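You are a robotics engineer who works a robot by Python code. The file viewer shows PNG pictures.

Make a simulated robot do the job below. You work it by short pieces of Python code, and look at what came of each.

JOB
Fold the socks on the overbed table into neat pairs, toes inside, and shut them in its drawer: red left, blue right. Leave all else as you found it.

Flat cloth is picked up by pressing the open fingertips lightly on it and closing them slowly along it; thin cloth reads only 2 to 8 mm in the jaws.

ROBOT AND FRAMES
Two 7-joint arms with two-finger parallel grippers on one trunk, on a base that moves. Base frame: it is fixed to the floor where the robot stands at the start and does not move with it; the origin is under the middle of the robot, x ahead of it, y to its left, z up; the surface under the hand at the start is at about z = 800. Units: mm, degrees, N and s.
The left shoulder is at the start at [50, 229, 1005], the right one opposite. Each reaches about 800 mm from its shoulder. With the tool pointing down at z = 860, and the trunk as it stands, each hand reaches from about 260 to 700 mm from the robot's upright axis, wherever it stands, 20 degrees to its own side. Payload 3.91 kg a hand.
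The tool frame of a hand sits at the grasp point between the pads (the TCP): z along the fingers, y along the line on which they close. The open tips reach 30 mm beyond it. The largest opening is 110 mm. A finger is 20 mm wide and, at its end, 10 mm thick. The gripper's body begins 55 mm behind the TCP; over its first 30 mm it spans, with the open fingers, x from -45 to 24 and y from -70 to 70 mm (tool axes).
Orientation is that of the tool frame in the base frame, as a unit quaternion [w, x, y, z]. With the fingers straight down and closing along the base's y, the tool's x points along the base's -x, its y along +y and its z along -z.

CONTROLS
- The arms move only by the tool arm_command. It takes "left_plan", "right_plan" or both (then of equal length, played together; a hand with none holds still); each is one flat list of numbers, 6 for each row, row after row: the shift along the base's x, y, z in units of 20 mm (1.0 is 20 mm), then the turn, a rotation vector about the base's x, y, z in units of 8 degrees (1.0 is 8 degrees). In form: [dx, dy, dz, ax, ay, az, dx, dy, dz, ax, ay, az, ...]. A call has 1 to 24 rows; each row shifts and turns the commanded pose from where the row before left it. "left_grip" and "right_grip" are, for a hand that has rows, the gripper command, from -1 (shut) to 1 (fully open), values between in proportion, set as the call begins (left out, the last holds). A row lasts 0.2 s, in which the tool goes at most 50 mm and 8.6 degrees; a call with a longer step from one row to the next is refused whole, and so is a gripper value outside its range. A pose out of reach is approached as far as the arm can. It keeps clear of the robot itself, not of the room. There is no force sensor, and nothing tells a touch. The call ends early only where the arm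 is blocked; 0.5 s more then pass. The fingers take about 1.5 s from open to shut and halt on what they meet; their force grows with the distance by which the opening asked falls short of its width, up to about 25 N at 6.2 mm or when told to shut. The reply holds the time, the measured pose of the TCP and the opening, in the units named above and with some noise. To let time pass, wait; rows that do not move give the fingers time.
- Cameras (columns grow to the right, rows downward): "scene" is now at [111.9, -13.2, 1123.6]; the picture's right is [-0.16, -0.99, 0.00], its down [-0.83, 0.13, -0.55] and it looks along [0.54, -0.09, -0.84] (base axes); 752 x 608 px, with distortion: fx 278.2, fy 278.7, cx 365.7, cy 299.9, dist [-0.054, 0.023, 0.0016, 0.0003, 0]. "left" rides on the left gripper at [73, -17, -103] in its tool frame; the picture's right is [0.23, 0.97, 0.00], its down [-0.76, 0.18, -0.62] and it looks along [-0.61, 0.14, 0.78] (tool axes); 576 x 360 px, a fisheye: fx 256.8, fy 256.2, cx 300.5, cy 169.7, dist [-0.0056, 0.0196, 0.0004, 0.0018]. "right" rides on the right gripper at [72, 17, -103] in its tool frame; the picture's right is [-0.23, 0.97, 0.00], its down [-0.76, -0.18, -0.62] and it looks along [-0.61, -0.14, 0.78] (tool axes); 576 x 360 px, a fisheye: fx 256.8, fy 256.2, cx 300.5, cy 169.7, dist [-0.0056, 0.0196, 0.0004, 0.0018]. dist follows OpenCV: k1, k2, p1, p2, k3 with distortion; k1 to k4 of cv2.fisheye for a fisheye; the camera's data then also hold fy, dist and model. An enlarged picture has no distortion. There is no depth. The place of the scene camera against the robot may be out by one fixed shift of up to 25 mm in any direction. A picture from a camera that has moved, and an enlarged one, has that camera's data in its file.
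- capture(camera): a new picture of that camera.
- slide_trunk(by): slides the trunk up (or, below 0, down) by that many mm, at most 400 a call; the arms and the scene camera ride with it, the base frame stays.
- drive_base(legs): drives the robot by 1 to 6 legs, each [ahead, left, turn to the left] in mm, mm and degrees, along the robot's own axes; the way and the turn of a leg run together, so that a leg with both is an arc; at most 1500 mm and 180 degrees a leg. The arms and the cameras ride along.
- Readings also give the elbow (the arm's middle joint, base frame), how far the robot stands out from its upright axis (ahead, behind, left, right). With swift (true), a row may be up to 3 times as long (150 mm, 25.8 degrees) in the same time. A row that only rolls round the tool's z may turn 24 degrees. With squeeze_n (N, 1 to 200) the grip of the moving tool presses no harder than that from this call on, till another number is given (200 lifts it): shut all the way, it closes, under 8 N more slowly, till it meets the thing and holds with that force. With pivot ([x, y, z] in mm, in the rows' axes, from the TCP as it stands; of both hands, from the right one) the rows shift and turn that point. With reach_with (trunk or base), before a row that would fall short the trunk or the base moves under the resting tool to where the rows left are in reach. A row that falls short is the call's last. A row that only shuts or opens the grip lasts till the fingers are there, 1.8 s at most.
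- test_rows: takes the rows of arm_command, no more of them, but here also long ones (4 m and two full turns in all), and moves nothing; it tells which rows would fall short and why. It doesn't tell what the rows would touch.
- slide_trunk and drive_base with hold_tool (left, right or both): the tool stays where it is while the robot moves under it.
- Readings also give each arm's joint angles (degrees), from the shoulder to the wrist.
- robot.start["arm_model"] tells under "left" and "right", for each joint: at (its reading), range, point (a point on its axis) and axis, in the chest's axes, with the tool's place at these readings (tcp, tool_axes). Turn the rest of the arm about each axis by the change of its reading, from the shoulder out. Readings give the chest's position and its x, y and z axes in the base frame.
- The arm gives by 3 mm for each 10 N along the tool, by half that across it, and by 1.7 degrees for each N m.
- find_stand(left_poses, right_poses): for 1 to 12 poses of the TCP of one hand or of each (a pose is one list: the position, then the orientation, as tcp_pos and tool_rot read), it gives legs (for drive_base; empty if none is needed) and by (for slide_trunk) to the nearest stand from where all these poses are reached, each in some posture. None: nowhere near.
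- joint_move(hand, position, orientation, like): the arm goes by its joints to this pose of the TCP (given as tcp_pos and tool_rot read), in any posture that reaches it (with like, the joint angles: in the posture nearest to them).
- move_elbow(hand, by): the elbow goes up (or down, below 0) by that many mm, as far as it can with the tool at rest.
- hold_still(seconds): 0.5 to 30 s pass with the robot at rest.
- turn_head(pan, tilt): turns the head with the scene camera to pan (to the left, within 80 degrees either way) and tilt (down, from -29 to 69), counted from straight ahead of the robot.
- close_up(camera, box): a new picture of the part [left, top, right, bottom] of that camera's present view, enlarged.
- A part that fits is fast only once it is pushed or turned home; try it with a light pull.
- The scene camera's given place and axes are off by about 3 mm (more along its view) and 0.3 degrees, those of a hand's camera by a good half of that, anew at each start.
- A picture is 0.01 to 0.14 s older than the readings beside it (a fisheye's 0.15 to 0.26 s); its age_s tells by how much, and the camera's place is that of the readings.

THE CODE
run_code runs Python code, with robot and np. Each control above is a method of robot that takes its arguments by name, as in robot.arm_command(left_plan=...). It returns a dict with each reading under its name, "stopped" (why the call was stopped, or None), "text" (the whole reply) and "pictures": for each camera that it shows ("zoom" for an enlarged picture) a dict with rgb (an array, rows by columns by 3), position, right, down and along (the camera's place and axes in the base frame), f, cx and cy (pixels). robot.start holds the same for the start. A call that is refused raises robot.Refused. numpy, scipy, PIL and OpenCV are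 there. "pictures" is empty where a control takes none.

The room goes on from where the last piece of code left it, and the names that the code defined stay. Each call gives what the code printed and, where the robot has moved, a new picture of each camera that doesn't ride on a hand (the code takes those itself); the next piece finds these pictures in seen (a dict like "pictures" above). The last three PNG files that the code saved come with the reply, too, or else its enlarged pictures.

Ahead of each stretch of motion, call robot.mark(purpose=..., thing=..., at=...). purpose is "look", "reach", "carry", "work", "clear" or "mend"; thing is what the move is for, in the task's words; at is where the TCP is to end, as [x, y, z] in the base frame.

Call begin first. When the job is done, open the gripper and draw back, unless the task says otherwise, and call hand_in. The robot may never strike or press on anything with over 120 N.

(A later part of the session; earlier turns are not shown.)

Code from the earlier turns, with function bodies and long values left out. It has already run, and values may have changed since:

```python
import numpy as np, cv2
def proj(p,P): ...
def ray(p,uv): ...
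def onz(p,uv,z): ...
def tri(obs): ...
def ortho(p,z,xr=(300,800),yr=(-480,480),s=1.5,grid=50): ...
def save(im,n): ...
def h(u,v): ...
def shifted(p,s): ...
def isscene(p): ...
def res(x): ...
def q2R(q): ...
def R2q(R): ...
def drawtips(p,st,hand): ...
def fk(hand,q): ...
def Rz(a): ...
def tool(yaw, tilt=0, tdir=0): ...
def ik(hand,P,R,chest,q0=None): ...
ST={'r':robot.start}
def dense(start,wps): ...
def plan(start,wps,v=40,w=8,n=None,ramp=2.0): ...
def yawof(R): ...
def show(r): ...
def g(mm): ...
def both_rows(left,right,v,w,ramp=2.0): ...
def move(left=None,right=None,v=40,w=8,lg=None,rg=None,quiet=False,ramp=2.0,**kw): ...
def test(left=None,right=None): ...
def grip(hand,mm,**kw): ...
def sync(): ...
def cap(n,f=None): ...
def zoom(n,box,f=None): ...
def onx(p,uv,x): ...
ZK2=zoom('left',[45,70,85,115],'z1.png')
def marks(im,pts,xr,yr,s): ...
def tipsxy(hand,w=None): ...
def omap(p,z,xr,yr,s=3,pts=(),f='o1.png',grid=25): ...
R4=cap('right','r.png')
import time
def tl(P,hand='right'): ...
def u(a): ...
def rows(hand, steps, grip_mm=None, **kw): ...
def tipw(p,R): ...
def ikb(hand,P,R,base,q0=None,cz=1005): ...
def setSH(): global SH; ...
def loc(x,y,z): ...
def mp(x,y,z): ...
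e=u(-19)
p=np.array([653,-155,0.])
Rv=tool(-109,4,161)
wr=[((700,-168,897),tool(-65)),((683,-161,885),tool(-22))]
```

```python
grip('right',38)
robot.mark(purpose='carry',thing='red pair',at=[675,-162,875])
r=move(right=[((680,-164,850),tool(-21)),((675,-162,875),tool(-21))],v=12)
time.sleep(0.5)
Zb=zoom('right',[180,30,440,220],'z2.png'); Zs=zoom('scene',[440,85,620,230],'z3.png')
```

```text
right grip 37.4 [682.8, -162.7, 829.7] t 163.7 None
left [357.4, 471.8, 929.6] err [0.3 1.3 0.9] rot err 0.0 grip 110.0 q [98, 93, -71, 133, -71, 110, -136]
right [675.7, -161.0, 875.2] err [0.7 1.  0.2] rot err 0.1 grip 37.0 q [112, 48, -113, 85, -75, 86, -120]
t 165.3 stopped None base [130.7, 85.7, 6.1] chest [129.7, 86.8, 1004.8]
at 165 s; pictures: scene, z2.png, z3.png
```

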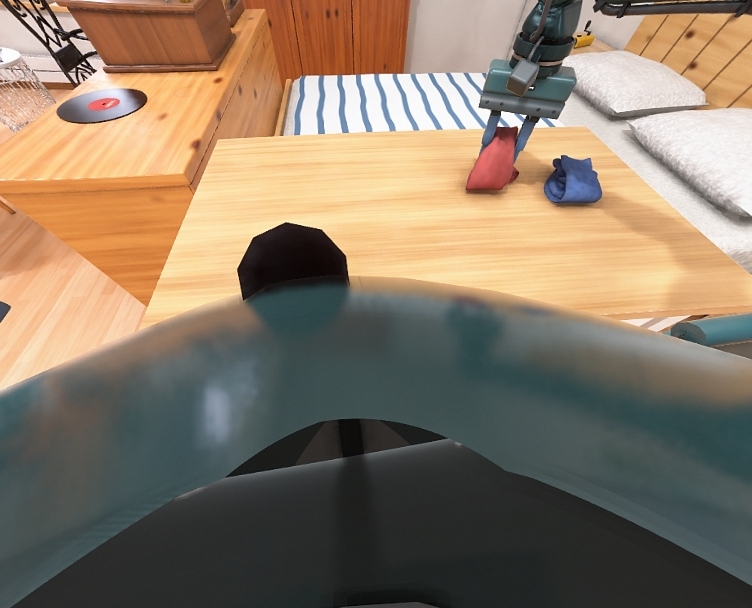

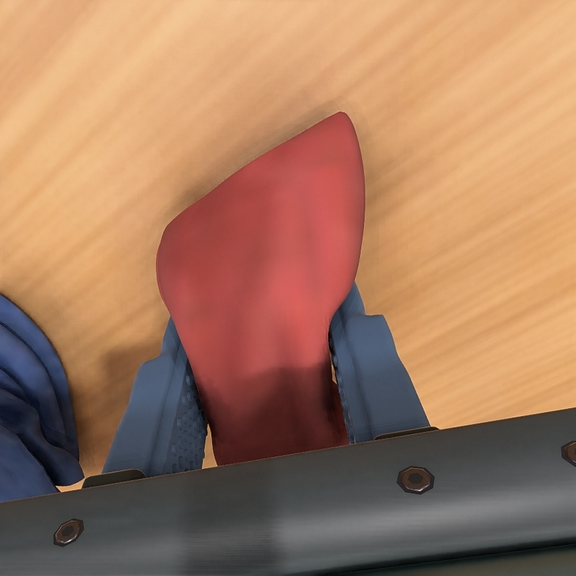

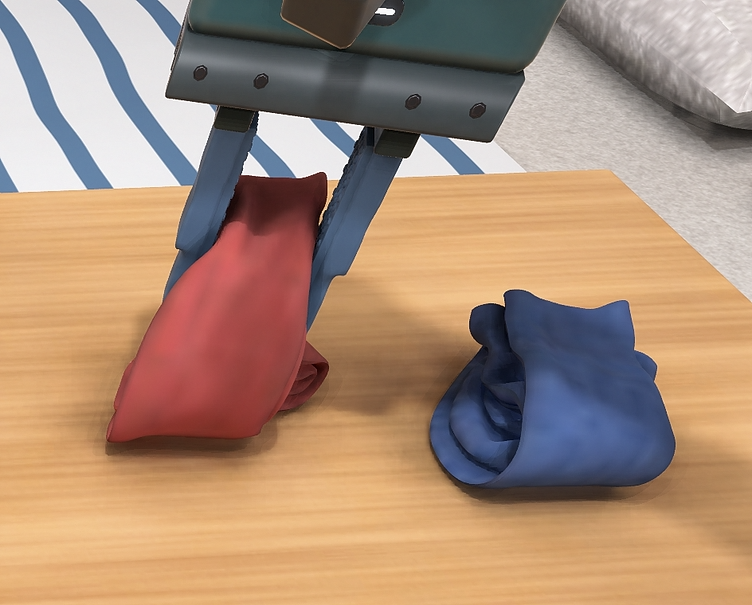

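```python
robot.mark(purpose='mend',thing='red pair',at=[681,-164,829])
r=move(right=[((681,-164,860),tool(-21)),((682,-164.5,846),tool(-21))],v=10)
Zs=zoom('scene',[440,85,620,230],'z1.png')
grip('right',104)
Zb=zoom('right',[180,30,440,220],'z2.png'); Zs=zoom('scene',[440,85,620,230],'z3.png')
```

```text
left [357.4, 471.8, 929.6] err [0.3 1.3 0.9] rot err 0.0 grip 110.0 q [98, 93, -71, 133, -71, 110, -136]
right [683.4, -161.5, 846.1] err [1.4 3.  0.1] rot err 0.1 grip 37.0 q [109, 48, -114, 83, -76, 82, -121]
t 166.7 stopped None base [130.7, 85.7, 6.1] chest [129.8, 86.8, 1004.8]
right grip 103.3 [683.5, -161.4, 846.4] t 168.1 None
at 168 s; pictures: scene, z1.png, z2.png, z3.png
```

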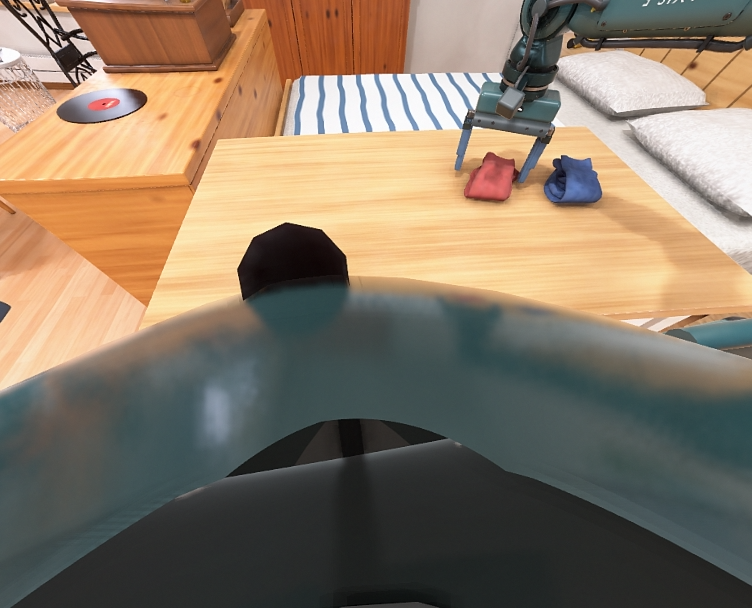

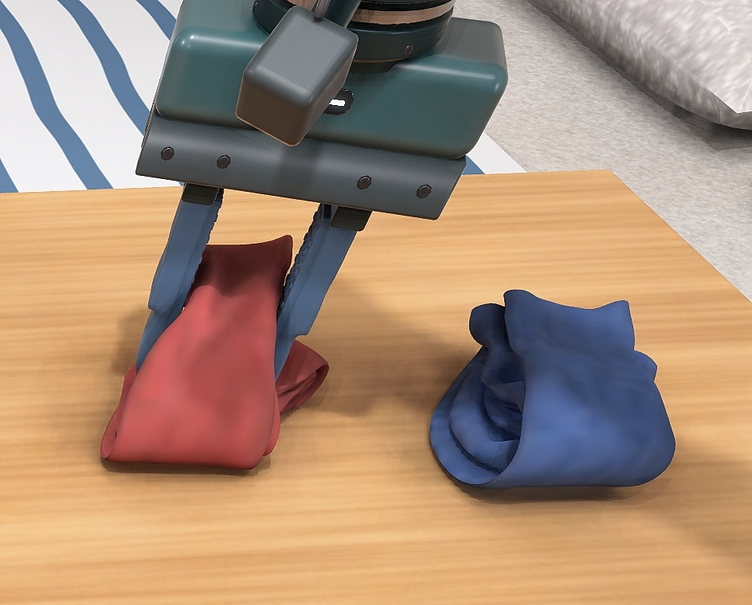

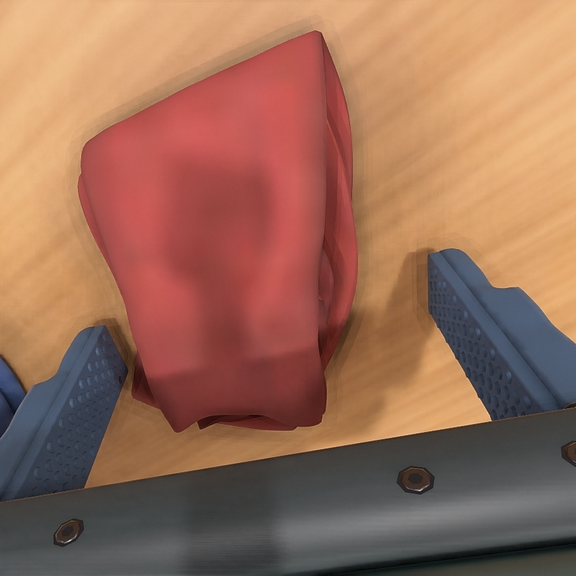

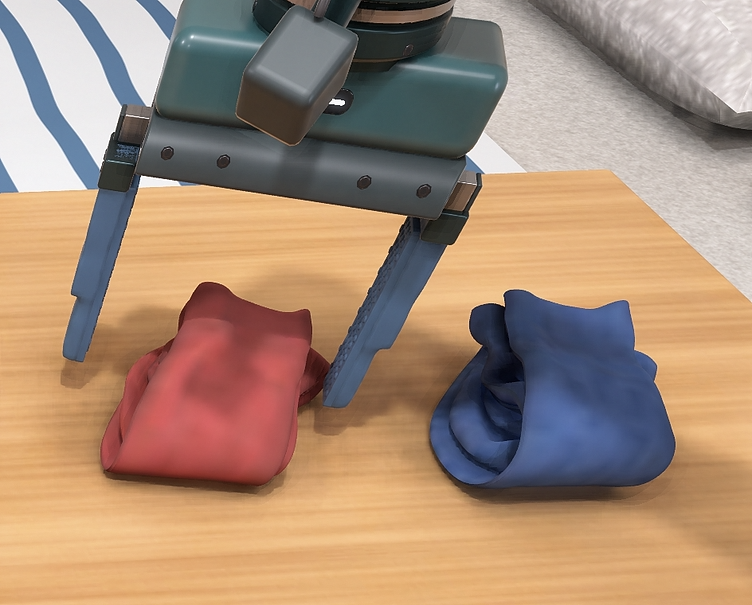

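```python
omap(cap('right'),812,(580,780),(-300,-70),3.5,tipsxy('right'));
r=move(right=[((674,-165,840),tool(-25)),((674,-165,828.5),tool(-25))],v=10)
grip('right',60,squeeze_n=20)
r=robot.arm_command(right_plan=[0]*6,right_grip=-1,squeeze_n=5); show(r)
Zb=zoom('right',[180,30,440,220],'z2.png'); Zs=zoom('scene',[440,85,620,230],'z3.png')
```

```text
left [357.2, 471.9, 929.9] err [0.1 1.4 1.2] rot err 0.0 grip 110.0 q [98, 92, -70, 133, -70, 110, -136]
right [676.7, -161.7, 829.7] err [2.7 3.3 1.2] rot err 0.3 grip 103.2 q [110, 48, -116, 86, -76, 80, -116]
t 169.0 stopped None base [130.7, 85.7, 6.1] chest [128.3, 85.4, 1001.9]
right grip 60.0 [676.5, -162.0, 829.7] t 170.6 None
left [356.9, 470.4, 929.4] err [-0.2 -0.1  0.7] rot err 0.0 grip 110.0 q [98, 92, -70, 133, -70, 110, -136]
right [676.2, -161.6, 829.7] err [2.2 3.4 1.2] rot err 0.2 grip 18.8 q [110, 48, -116, 86, -76, 80, -116]
t 174.2 stopped None base [130.7, 85.7, 6.1] chest [128.0, 85.6, 1001.9]
at 174 s; pictures: scene, o1.png, z2.png, z3.png
```

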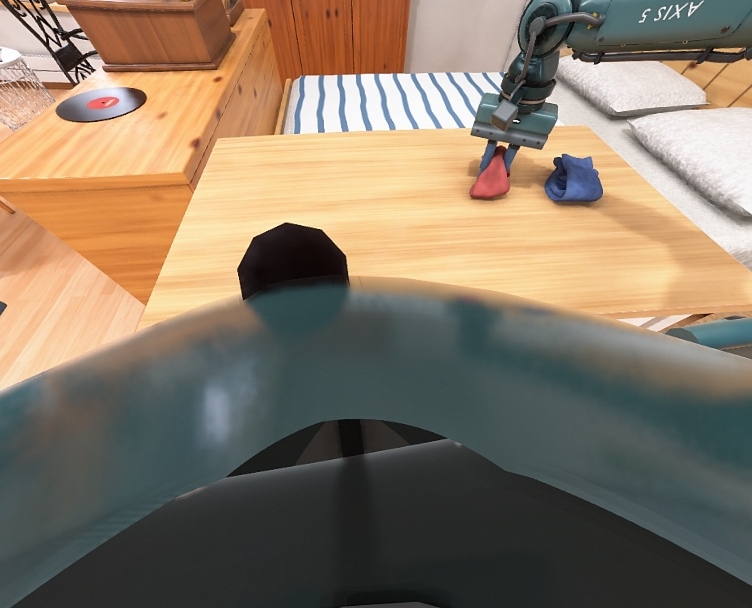

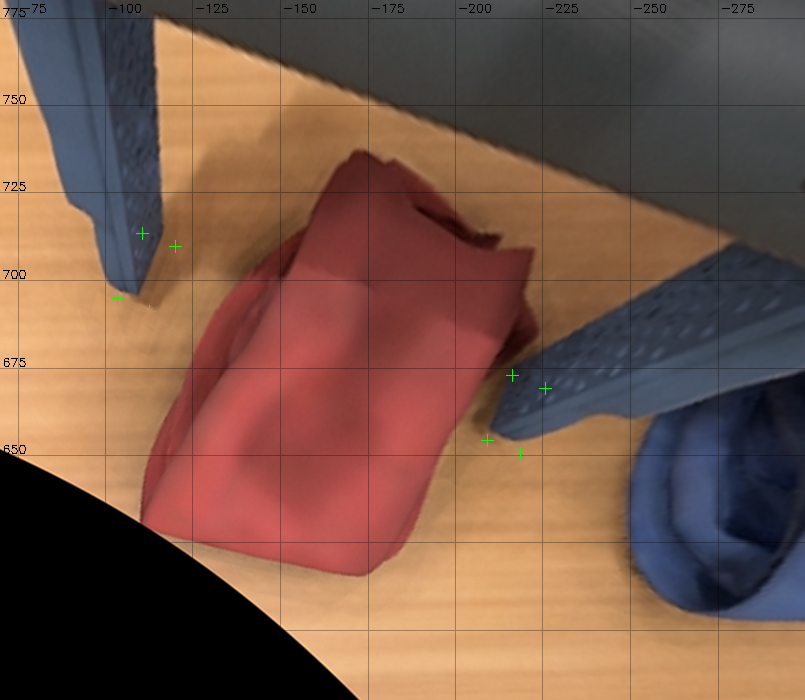

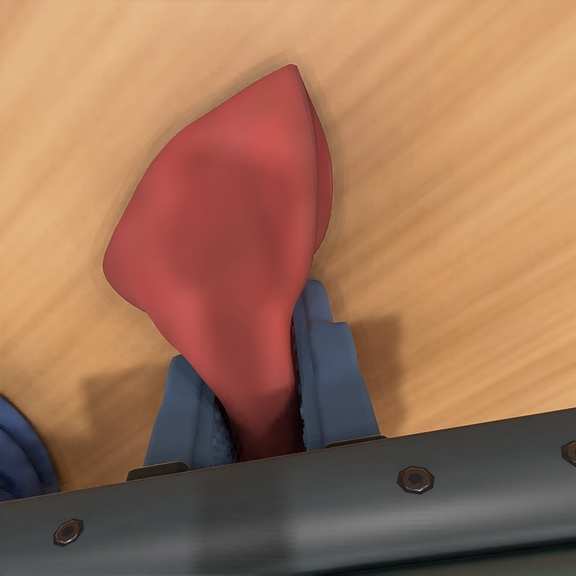

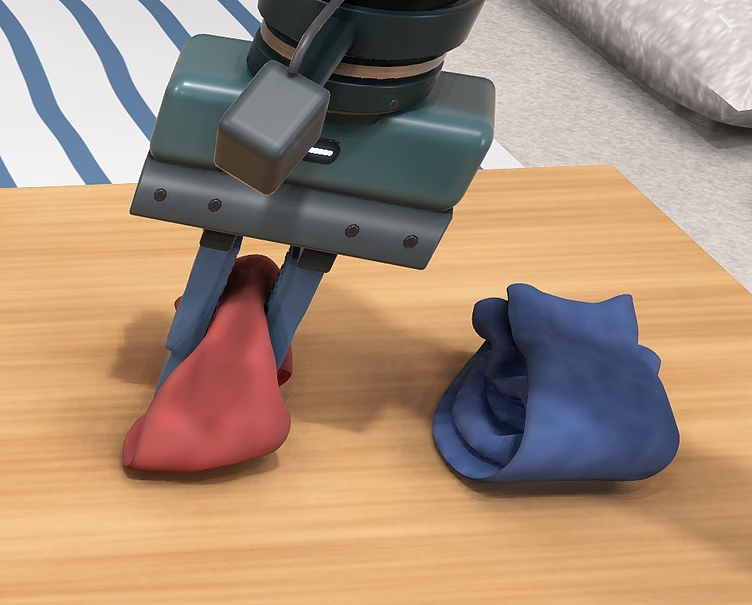

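```python
robot.mark(purpose='carry',thing='red pair',at=[670,-163,880])
r=move(right=[((674,-165,850),tool(-25)),((670,-163,880),tool(-24))],v=12)
time.sleep(0.5)
Zb=zoom('right',[180,30,440,220],'z2.png'); Zs=zoom('scene',[440,85,620,230],'z3.png')
```

```text
left [357.4, 470.3, 929.4] err [ 0.3 -0.2  0.7] rot err 0.0 grip 110.0 q [98, 92, -70, 133, -70, 110, -136]
right [671.9, -162.0, 879.1] err [ 1.9  1.  -0.9] rot err 0.2 grip 15.9 q [114, 49, -114, 86, -74, 86, -117]
t 175.8 stopped None base [130.7, 85.7, 6.1] chest [128.5, 85.4, 1001.9]
at 177 s; pictures: scene, z2.png, z3.png
```

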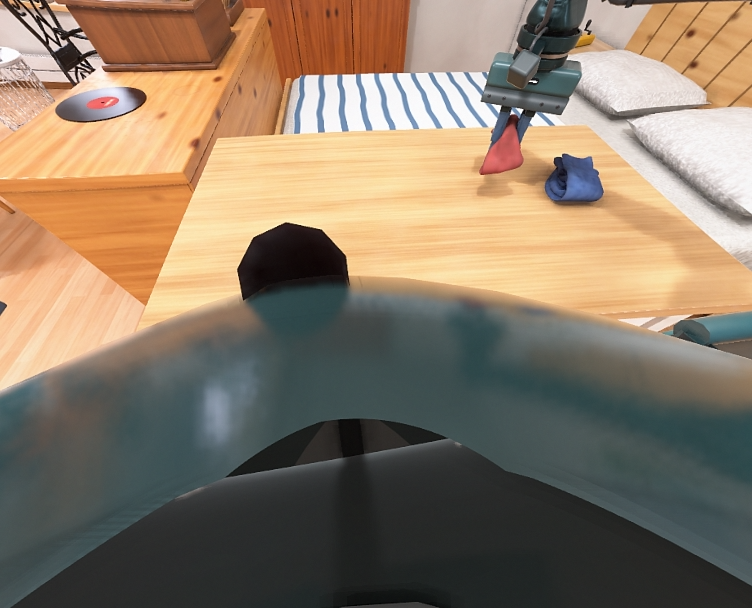

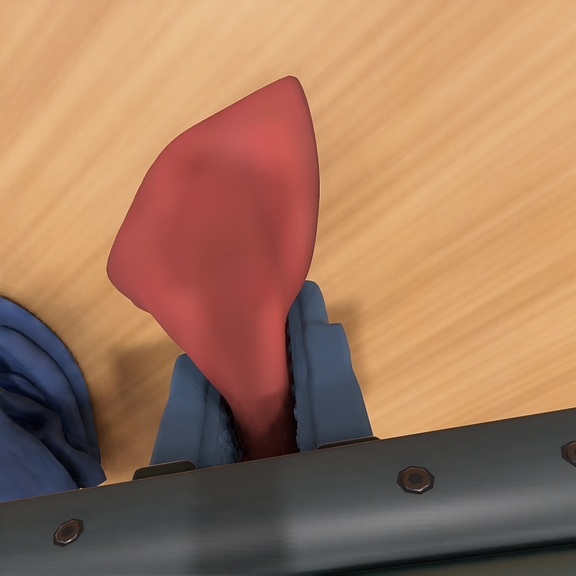

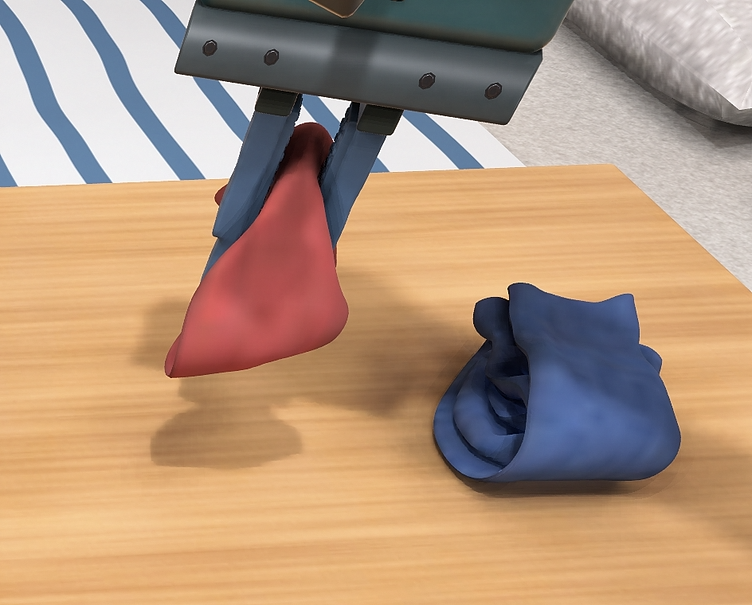

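```python
omap(R4,0,(-1200,600),(-1400,600),0.5,f='o1.png',grid=200)
Zw=zoom('left',[0,0,576,360],'z1.png')
for base in((-140,-70,1.6),(-140,-120,1.6),(-110,-120,1.6)):
    print(base)
    for P,R in(((310,-53,740),tool(1.6,38,1.6)),((350,-52,718),tool(1.6,38,1.6)),((175,-57,718),tool(1.6,38,1.6)),((145,-57,760),tool(1.6,30,1.6))):
        print('  L',P,*ikb('left',P,R,base,np.array([70,30,-70,100,-90,90,-120])))
    for P,R in(((300,100,712),tool(1.6)),((300,100,850),tool(1.6)),((300,-210,712),tool(1.6))):
        print('  R',P,*ikb('right',P,R,base,np.array([70,30,-70,100,-90,90,-120])))
```

```text
(-140, -70, 1.6)
  L (310, -53, 740) [  75.   17.  -97.  111. -145.   89.  -82.] 0.0
  L (350, -52, 718) [  73.   17.  -96.  101. -147.   82.  -88.] 0.0
  L (175, -57, 718) [  77.    8. -112.  128. -146.  102.  -56.] 0.0
  L (145, -57, 760) [  80.    9. -103.  134. -131.  104.  -56.] 0.0
  R (300, 100, 712) [  74.  -17.  -87.   54. -107.   87. -109.] 0.0
  R (300, 100, 850) [  88.  -17.  -79.   58.  -98.   99. -106.] 0.0
  R (300, -210, 712) [  67.   40.  -80.  104. -108.   90. -117.] 0.0
(-140, -120, 1.6)
  L (310, -53, 740) [  72.   27.  -94.  117. -148.   88.  -87.] 0.0
  L (350, -52, 718) [  70.   26.  -93.  107. -149.   81.  -92.] 0.0
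  L (175, -57, 718) [  74.   20. -112.  136. -153.  102.  -61.] 0.0
  L (145, -57, 760) [  78.   20. -102.  142. -136.  105.  -60.] 0.0
  R (300, 100, 712) [  75.  -22.  -90.   49. -104.   83. -109.] 23.5
  R (300, 100, 850) [  95.  -22.  -90.   51.  -85.   90. -107.] 19.7
  R (300, -210, 712) [  69.   31.  -82.  101. -109.   90. -112.] 0.0
(-110, -120, 1.6)
  L (310, -53, 740) [  73.   27.  -97.  122. -149.   91.  -82.] 0.0
  L (350, -52, 718) [  70.   27.  -95.  113. -150.   84.  -88.] 0.0
  L (175, -57, 718) [  76.   15. -117.  139. -152.  105.  -52.] 0.0
  L (145, -57, 760) [ 108.    1. -122.  143. -122.   81.  -32.] 9.2
  R (300, 100, 712) [  74.  -22.  -90.   53. -105.   85. -104.] 15.5
  R (300, 100, 850) [  95.  -22.  -90.   56.  -85.   90. -102.] 12.3
  R (300, -210, 712) [  67.   33.  -82.  107. -109.   91. -107.] 0.0
at 177 s; pictures: o1.png, z1.png
```

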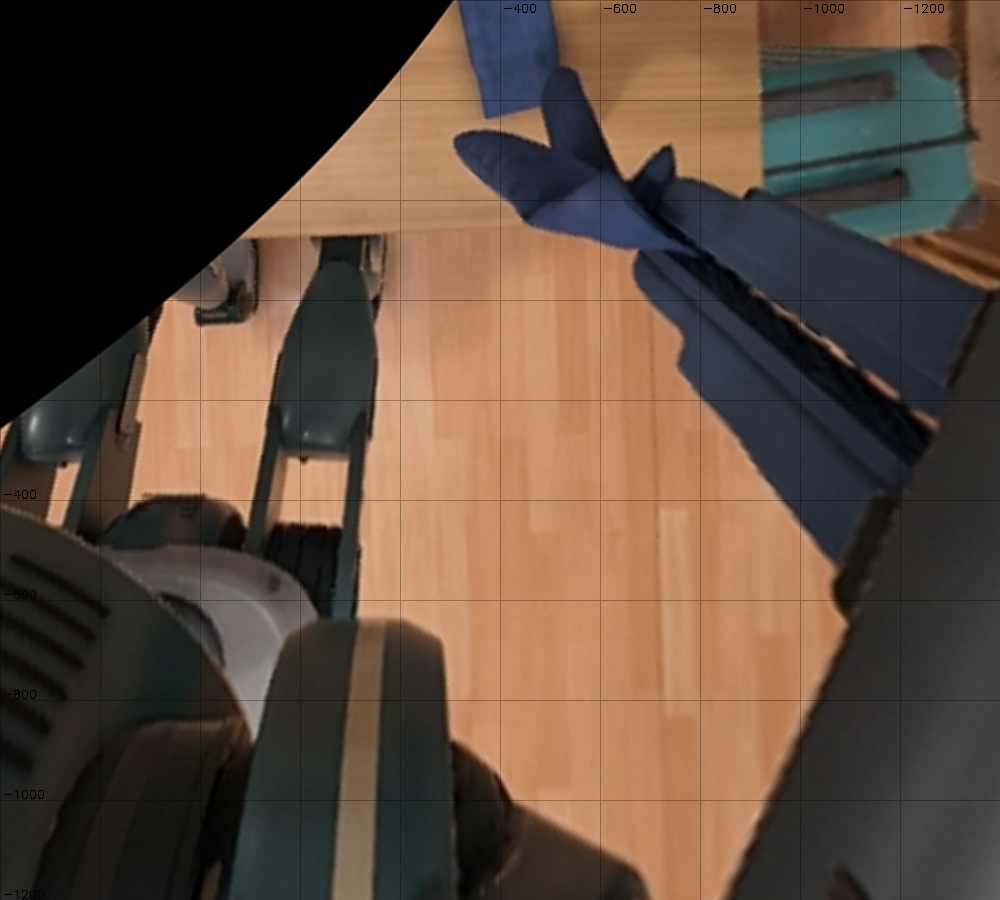

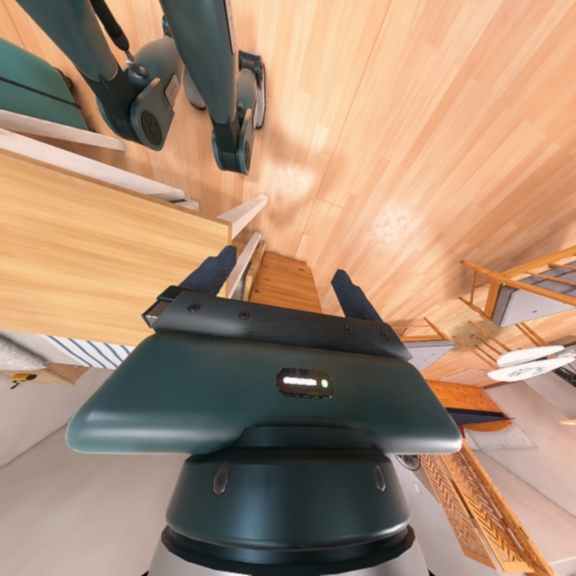

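```python
robot.mark(purpose='reach',thing='drawer knob',at=[108,326,929])
r=robot.drive_base(legs=[[-286,-106,-4.5]]); ST['r']=r; sync(); show(r); setSH(); print(r['stands out'])
Rk=tool(1.6,38,1.6)
wl=[((200,170,880),tool(1.6,15,1.6)),((275,-20,790),tool(1.6,34,1.6)),((305,-53,752),Rk)]
test(left=wl)
test(left=wl+[((349,-52,717),Rk),((175,-57,717),Rk),((150,-57,750),Rk)])
S3=zoom('scene',[150,100,650,330],'z1.png'); L3=cap('left','l.png')
```

```text
left [105.5, 325.4, 929.6] err [0. 0. 0.] rot err 0.0 grip 110.0 q [98, 92, -70, 133, -70, 110, -136]
right [368.2, -328.1, 880.2] err [0. 0. 0.] rot err 0.0 grip 15.8 q [114, 49, -114, 86, -74, 86, -117]
t 188.3 stopped None base [-153.1, -38.4, 1.4] chest [-153.6, -40.7, 1001.2]
[563.0, 295.0, 602.0, 520.0]
every row is in reach
every row is in reach
at 188 s; pictures: scene, z1.png, l.png
```

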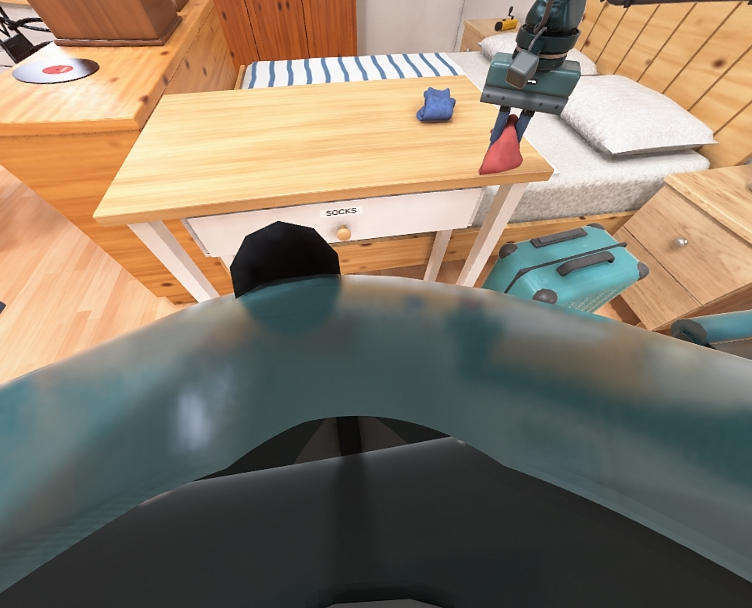

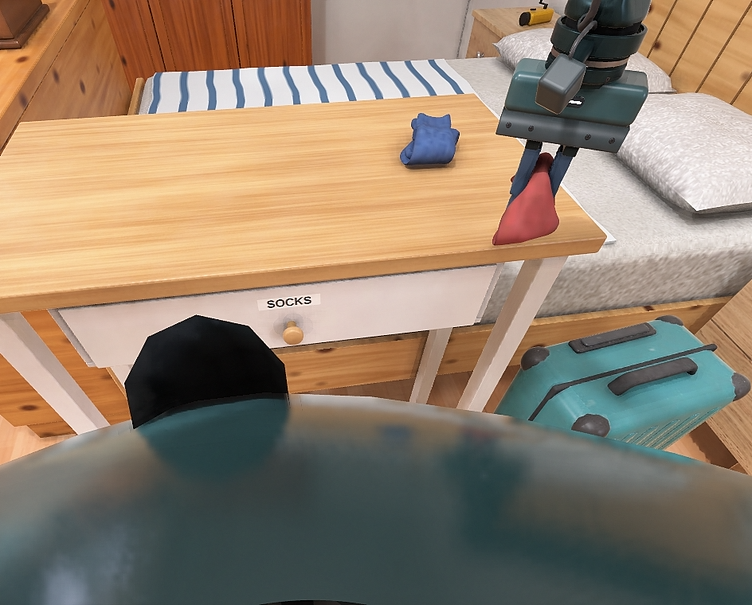

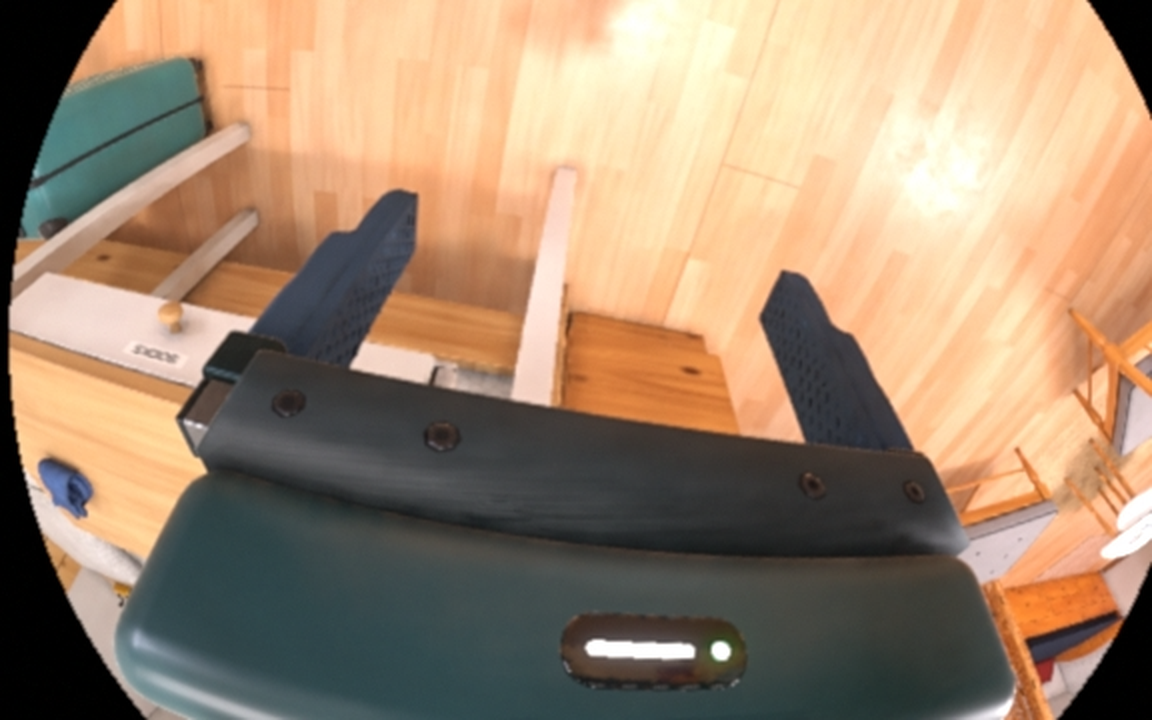

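```python
Sk=zoom('scene',[310,200,380,255],'z1.png'); Lk=zoom('left',[60,135,110,190],'z2.png'); Rk_=cap('right','r.png')
```

```text
at 188 s; pictures: z1.png, z2.png, r.png
```

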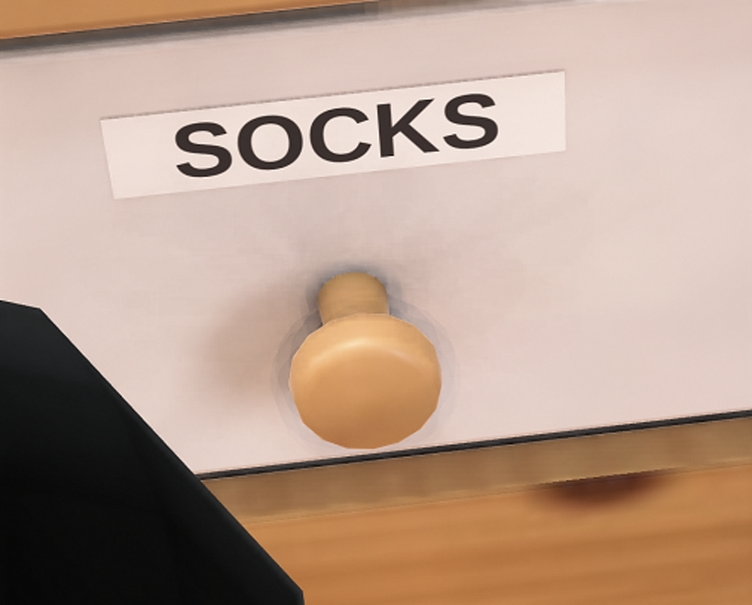

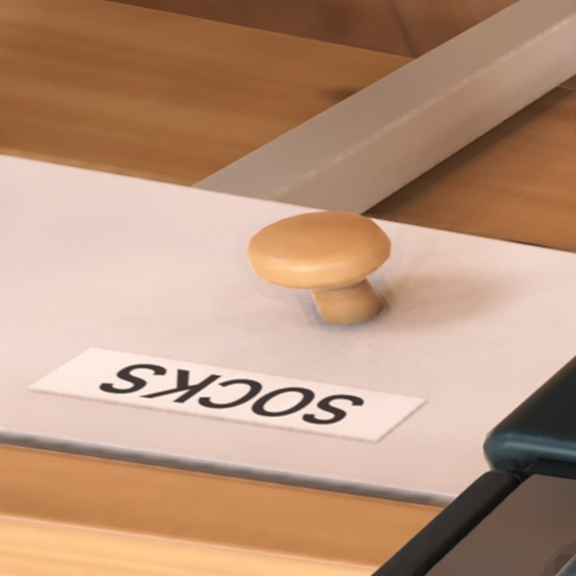

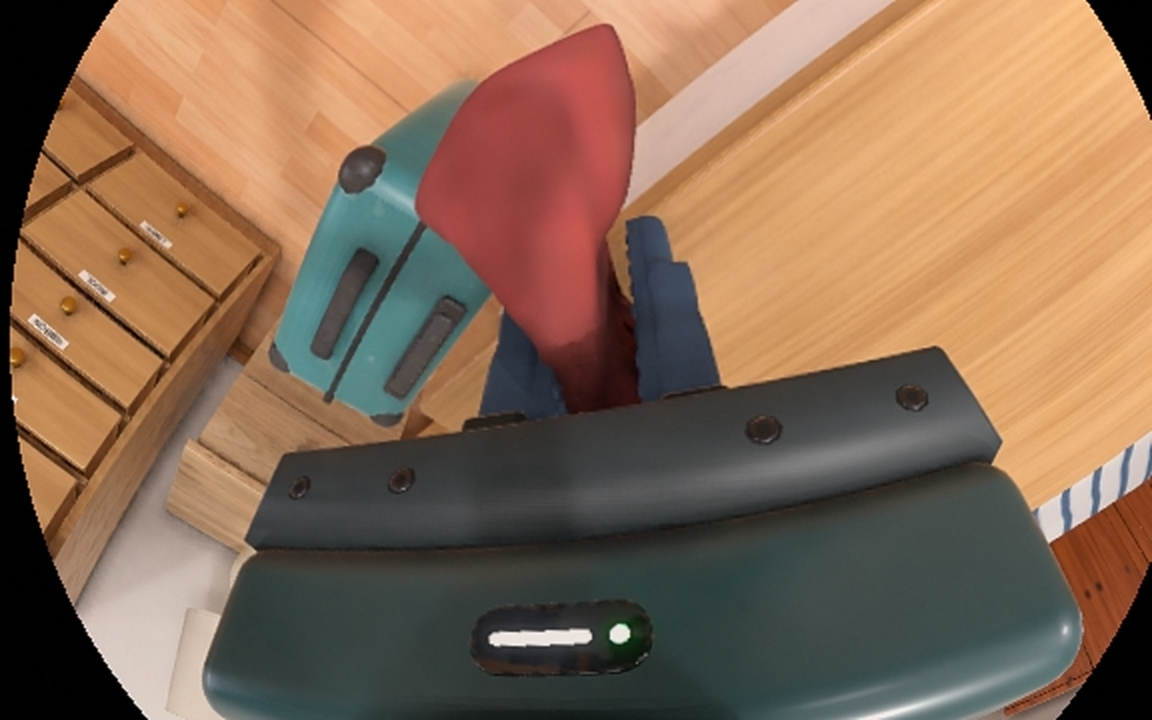

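```python
K,e_=tri([(Sk,(365,380)),(Lk,(319,251)),(ZK2,(245,253))]); print('head',K,e_)
print('head (scene+left now)',tri([(Sk,(365,380)),(Lk,(319,251))]))
print('diam',np.linalg.norm(onx(Sk,(290,382),K[0])-onx(Sk,(441,378),K[0])))
for a,b in(((100,119),(377,442)),((566,70),(28,389)),((566,150),(92,347)),((114,198),(427,399))): print('label',tri([(Sk,a),(Lk,b)]))
xf=386
print('stem base',onx(Sk,(352,298),xf),'lower edge',onx(Sk,(400,453),xf),'top edge',onx(Sk,(200,38),xf))
print('corners',onx(S3,(52,310),378),onx(S3,(93,368),378),onx(S3,(503,264),395),onx(S3,(474,324),395))
print('table edge',onz(S3,(300,262),798),onz(S3,(606,238),798))
```

```text
head [361.1068015  -55.74158869 708.9009752 ] [np.float64(0.5), np.float64(2.2), np.float64(1.9)]
head (scene+left now) (array([357.97116593, -55.12828278, 711.98796312]), [np.float64(0.1), np.float64(0.1)])
diam 28.73194425568858
label (array([379.90897919, -12.8798635 , 759.47736437]), [np.float64(0.1), np.float64(0.1)])
label (array([381.65993837, -96.83541786, 759.66489447]), [np.float64(0.0), np.float64(0.0)])
label (array([381.07901314, -96.59554103, 742.21260711]), [np.float64(0.1), np.float64(0.1)])
label (array([379.59378971, -12.94909743, 741.7702015 ]), [np.float64(0.0), np.float64(0.0)])
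stem base [386.         -54.77611216 707.16221879] lower edge [386.         -61.74304068 664.39586675] top edge [386.         -32.24091196 769.84392479]
corners [378.         236.2795187  772.67255711] [378.         236.50602585 667.31335569] [ 395.         -348.85600005  770.99069544] [ 395.         -341.6440426   665.60369298]
table edge [396.50854229 -73.18469514 798.        ] [ 394.40541682 -480.63173212  798.        ]
at 188 s; pictures: none, as the robot has not moved
```

```python
G=np.array([350,-55,719.]); a=Rk[:,2]
wl=[((190,180,890),tool(1.6,14,1.6)),((272,-10,800),tool(1.6,34,1.6)),(G-a*50,Rk)]
robot.mark(purpose='reach',thing='drawer knob',at=list(G))
r=move(left=wl,lg=62,squeeze_n=200)
Lk=zoom('left',[200,40,400,200],'z2.png')
uv=proj(Lk,np.array([359.5,-55,711])); print(uv)
im=Lk['rgb'].copy(); cv2.drawMarker(im,tuple(uv.round().astype(int).tolist()),(0,255,0)); save(im,'z2.png')
```

```text
left [321.6, -54.8, 758.6] err [2.4 1.1 0.2] rot err 0.3 grip 62.0 q [82, 11, -99, 103, -139, 86, -82]
right [369.0, -327.8, 880.6] err [0.8 0.3 0.4] rot err 0.2 grip 15.8 q [114, 49, -114, 86, -74, 86, -117]
t 191.5 stopped None base [-152.6, -38.1, 1.4] chest [-153.8, -39.5, 1003.0]
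[286.28576197 265.37357904]
at 192 s; pictures: scene, z2.png
```

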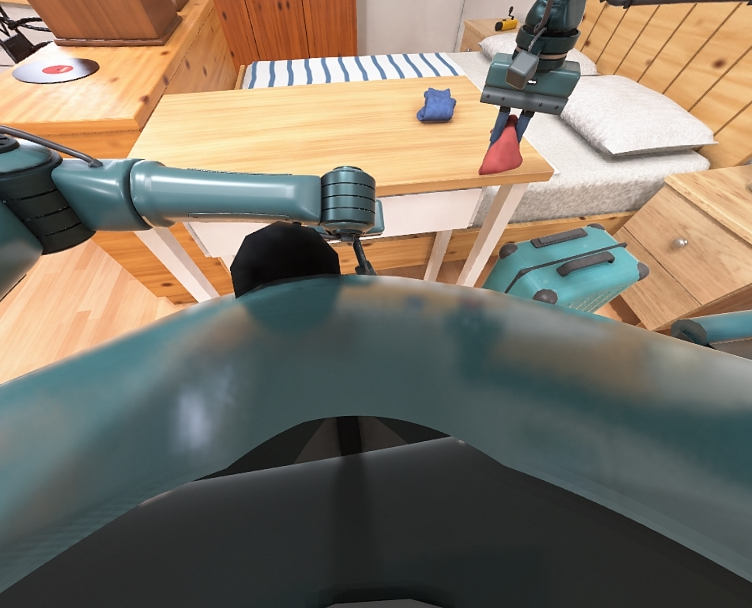

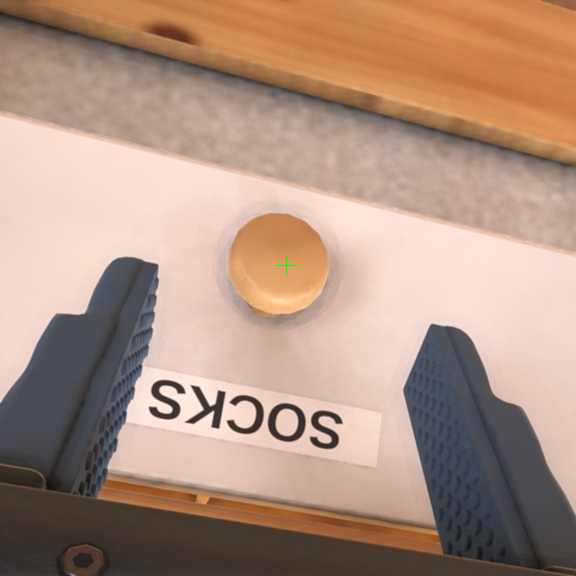

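```python
G=np.array([348.5,-58,718.5])
r=move(left=[(G,Rk)],v=16)
grip('left',0)
dd=u(181.5)
robot.mark(purpose='work',thing='drawer (pull open)',at=list(G+dd*180))
r=move(left=[(G+dd*30,Rk)],v=12)
L4=cap('left','l.png'); S4=zoom('scene',[150,130,560,330],'z1.png')
```

```text
left [347.7, -55.6, 718.0] err [-0.8  2.4 -0.5] rot err 0.3 grip 62.0 q [78, 10, -102, 94, -142, 79, -84]
right [369.0, -327.9, 880.5] err [0.8 0.2 0.3] rot err 0.2 grip 15.8 q [114, 49, -114, 86, -74, 86, -117]
t 196.1 stopped None base [-152.6, -38.1, 1.4] chest [-153.7, -39.5, 1003.0]
left grip 29.0 [349.1, -56.6, 718.2] t 197.1 None
left [319.9, -57.8, 717.3] err [ 1.4  1.  -1.2] rot err 0.3 grip 29.0 q [78, 10, -102, 100, -144, 83, -80]
right [369.1, -327.7, 880.5] err [0.9 0.4 0.3] rot err 0.1 grip 15.8 q [114, 49, -114, 86, -74, 86, -117]
t 198.2 stopped None base [-152.6, -38.0, 1.4] chest [-153.7, -39.3, 1003.0]
at 198 s; pictures: scene, l.png, z1.png
```

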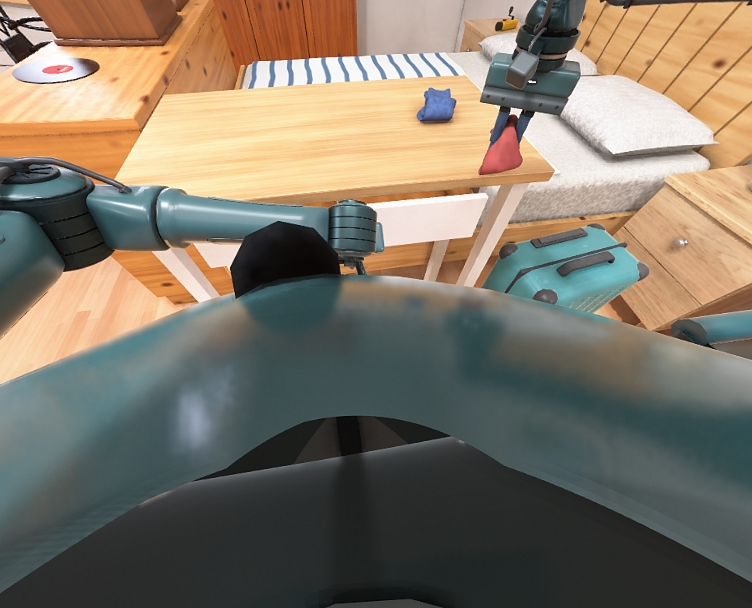

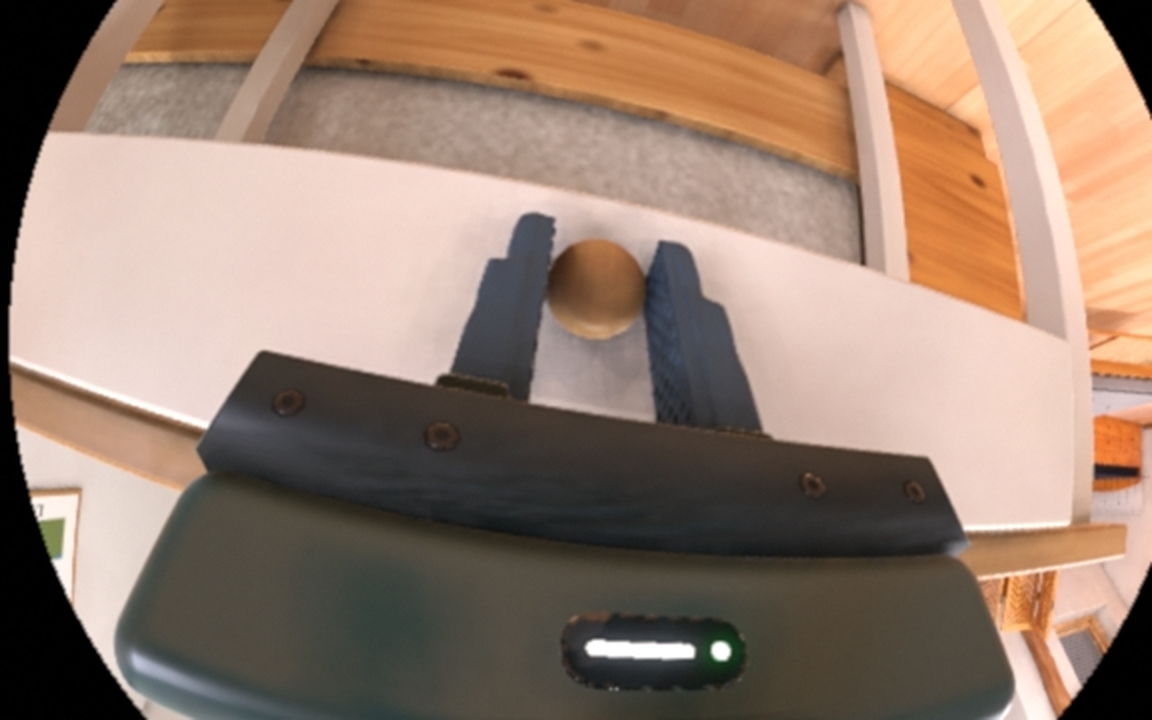

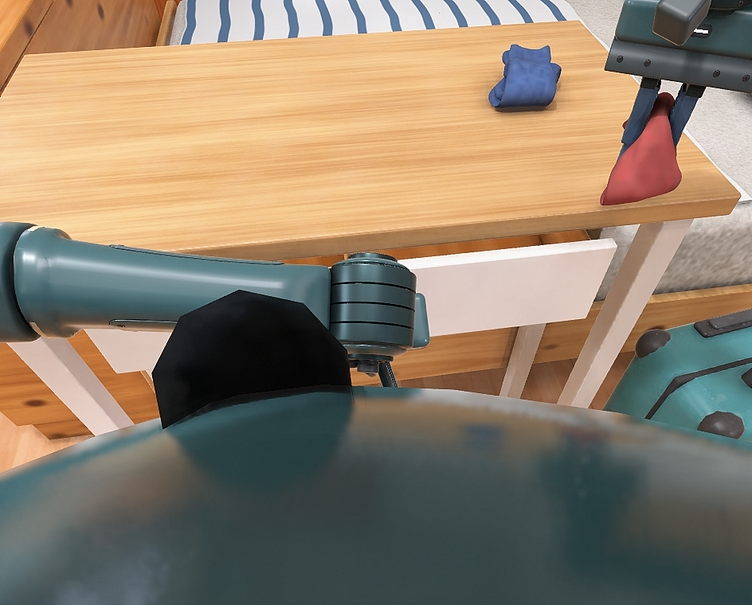

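```python
test(left=[(G+dd*180,Rk)])
r=move(left=[(G+dd*180,Rk)],v=18)
L4=cap('left','l.png'); R4_=cap('right','r.png'); S4=zoom('scene',[150,130,560,330],'z1.png')
```

```text
every row is in reach
left [170.7, -62.5, 718.4] err [ 2.1  0.2 -0.1] rot err 0.6 grip 29.0 q [83, 0, -114, 122, -140, 98, -52]
right [369.0, -326.9, 878.8] err [ 0.8  1.2 -1.4] rot err 0.2 grip 15.8 q [114, 49, -113, 85, -74, 87, -117]
t 200.5 stopped None base [-152.6, -38.1, 1.4] chest [-153.1, -40.6, 1000.4]
at 201 s; pictures: scene, l.png, r.png, z1.png
```

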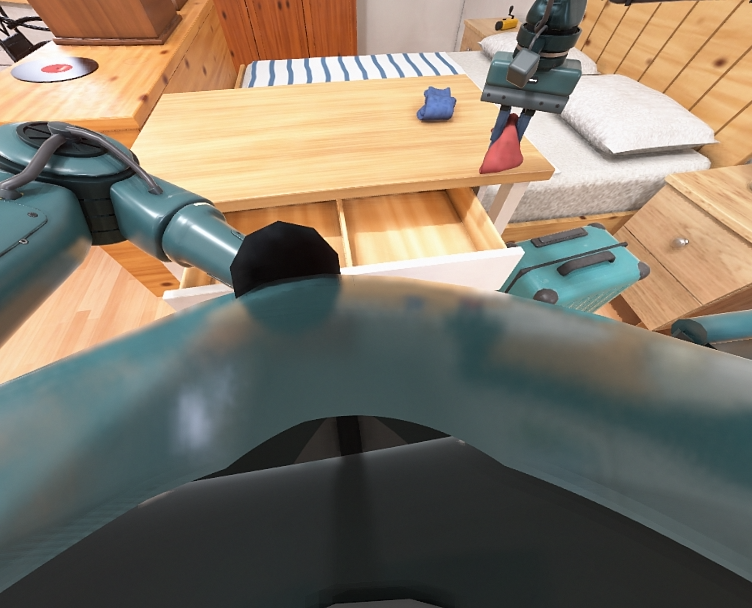

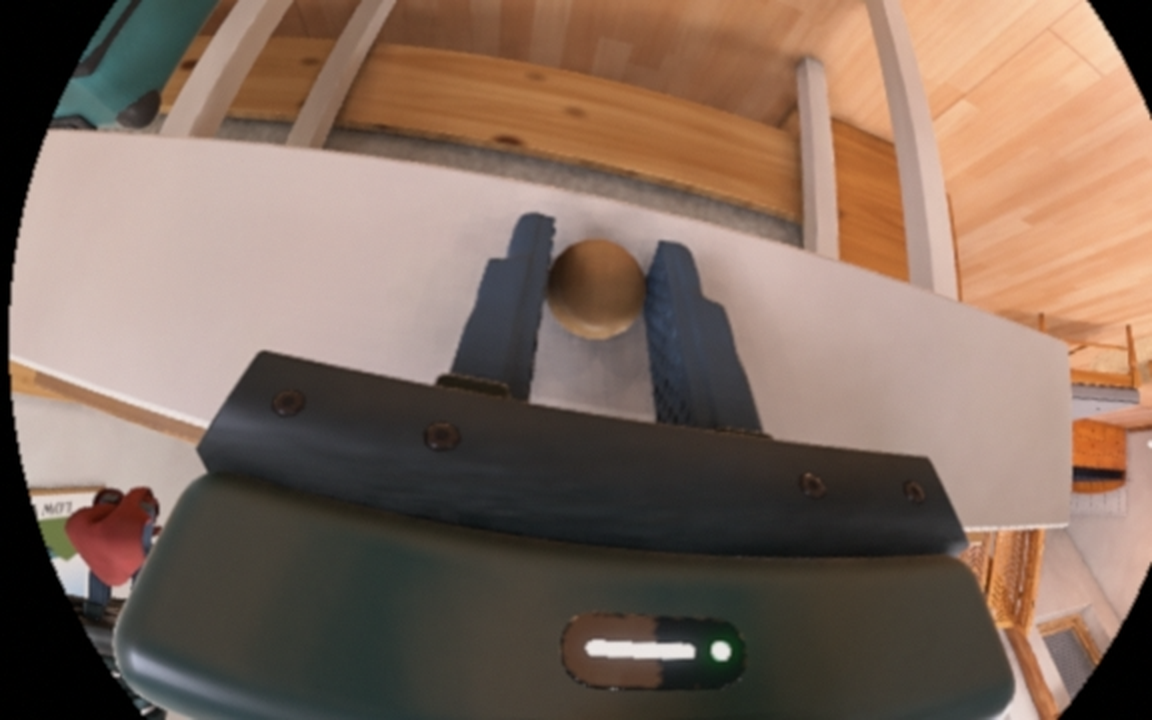

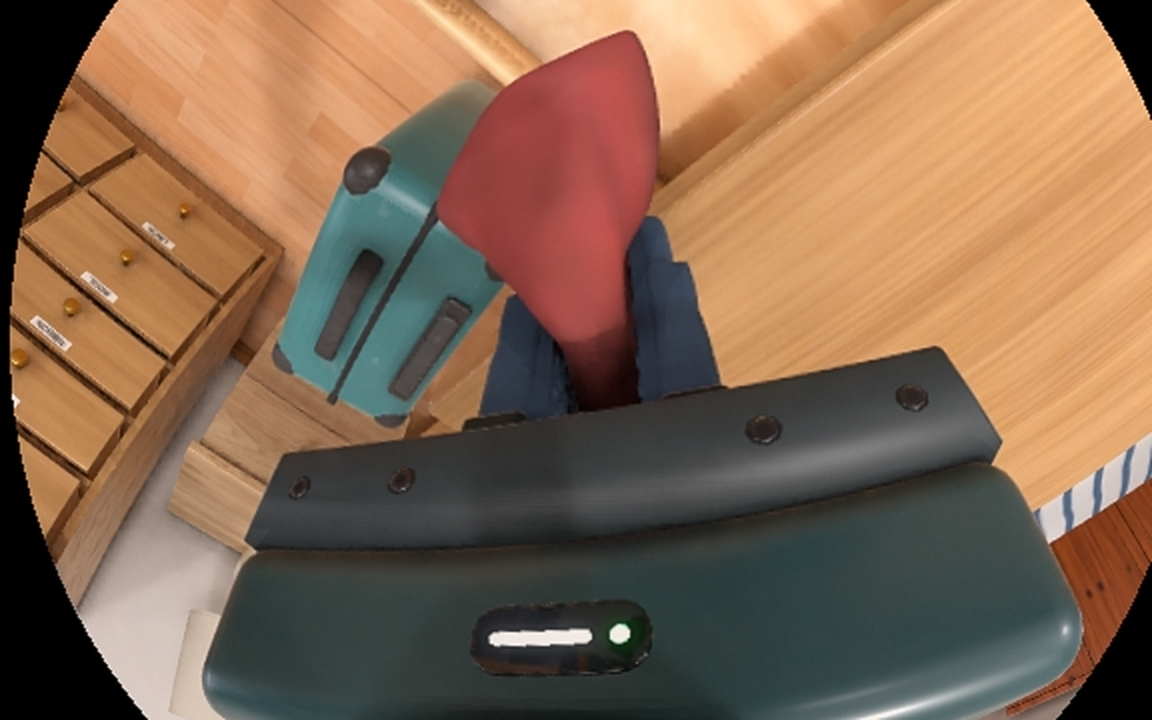

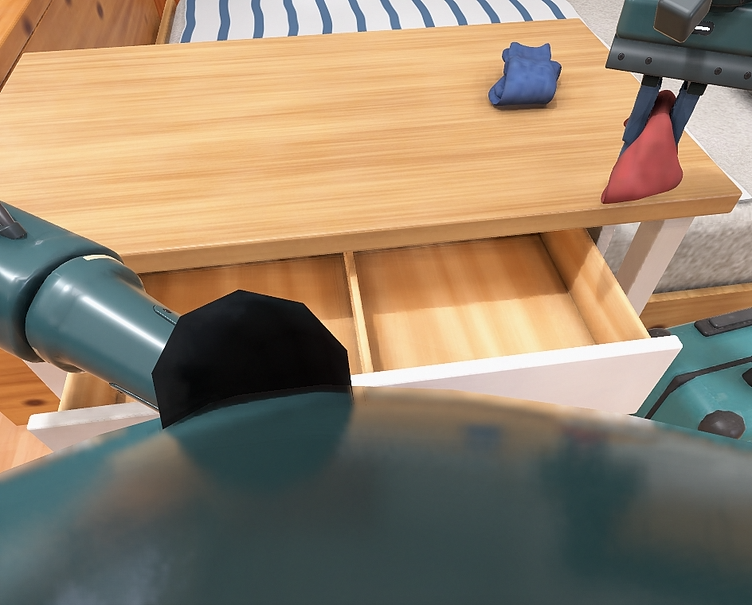

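```python
Zu=zoom('left',[25,232,95,305],'z1.png'); Zw=zoom('right',[0,0,576,360],'z2.png'); S5=zoom('scene',[320,170,540,300],'z3.png')
```

```text
at 201 s; pictures: z1.png, z2.png, z3.png
```

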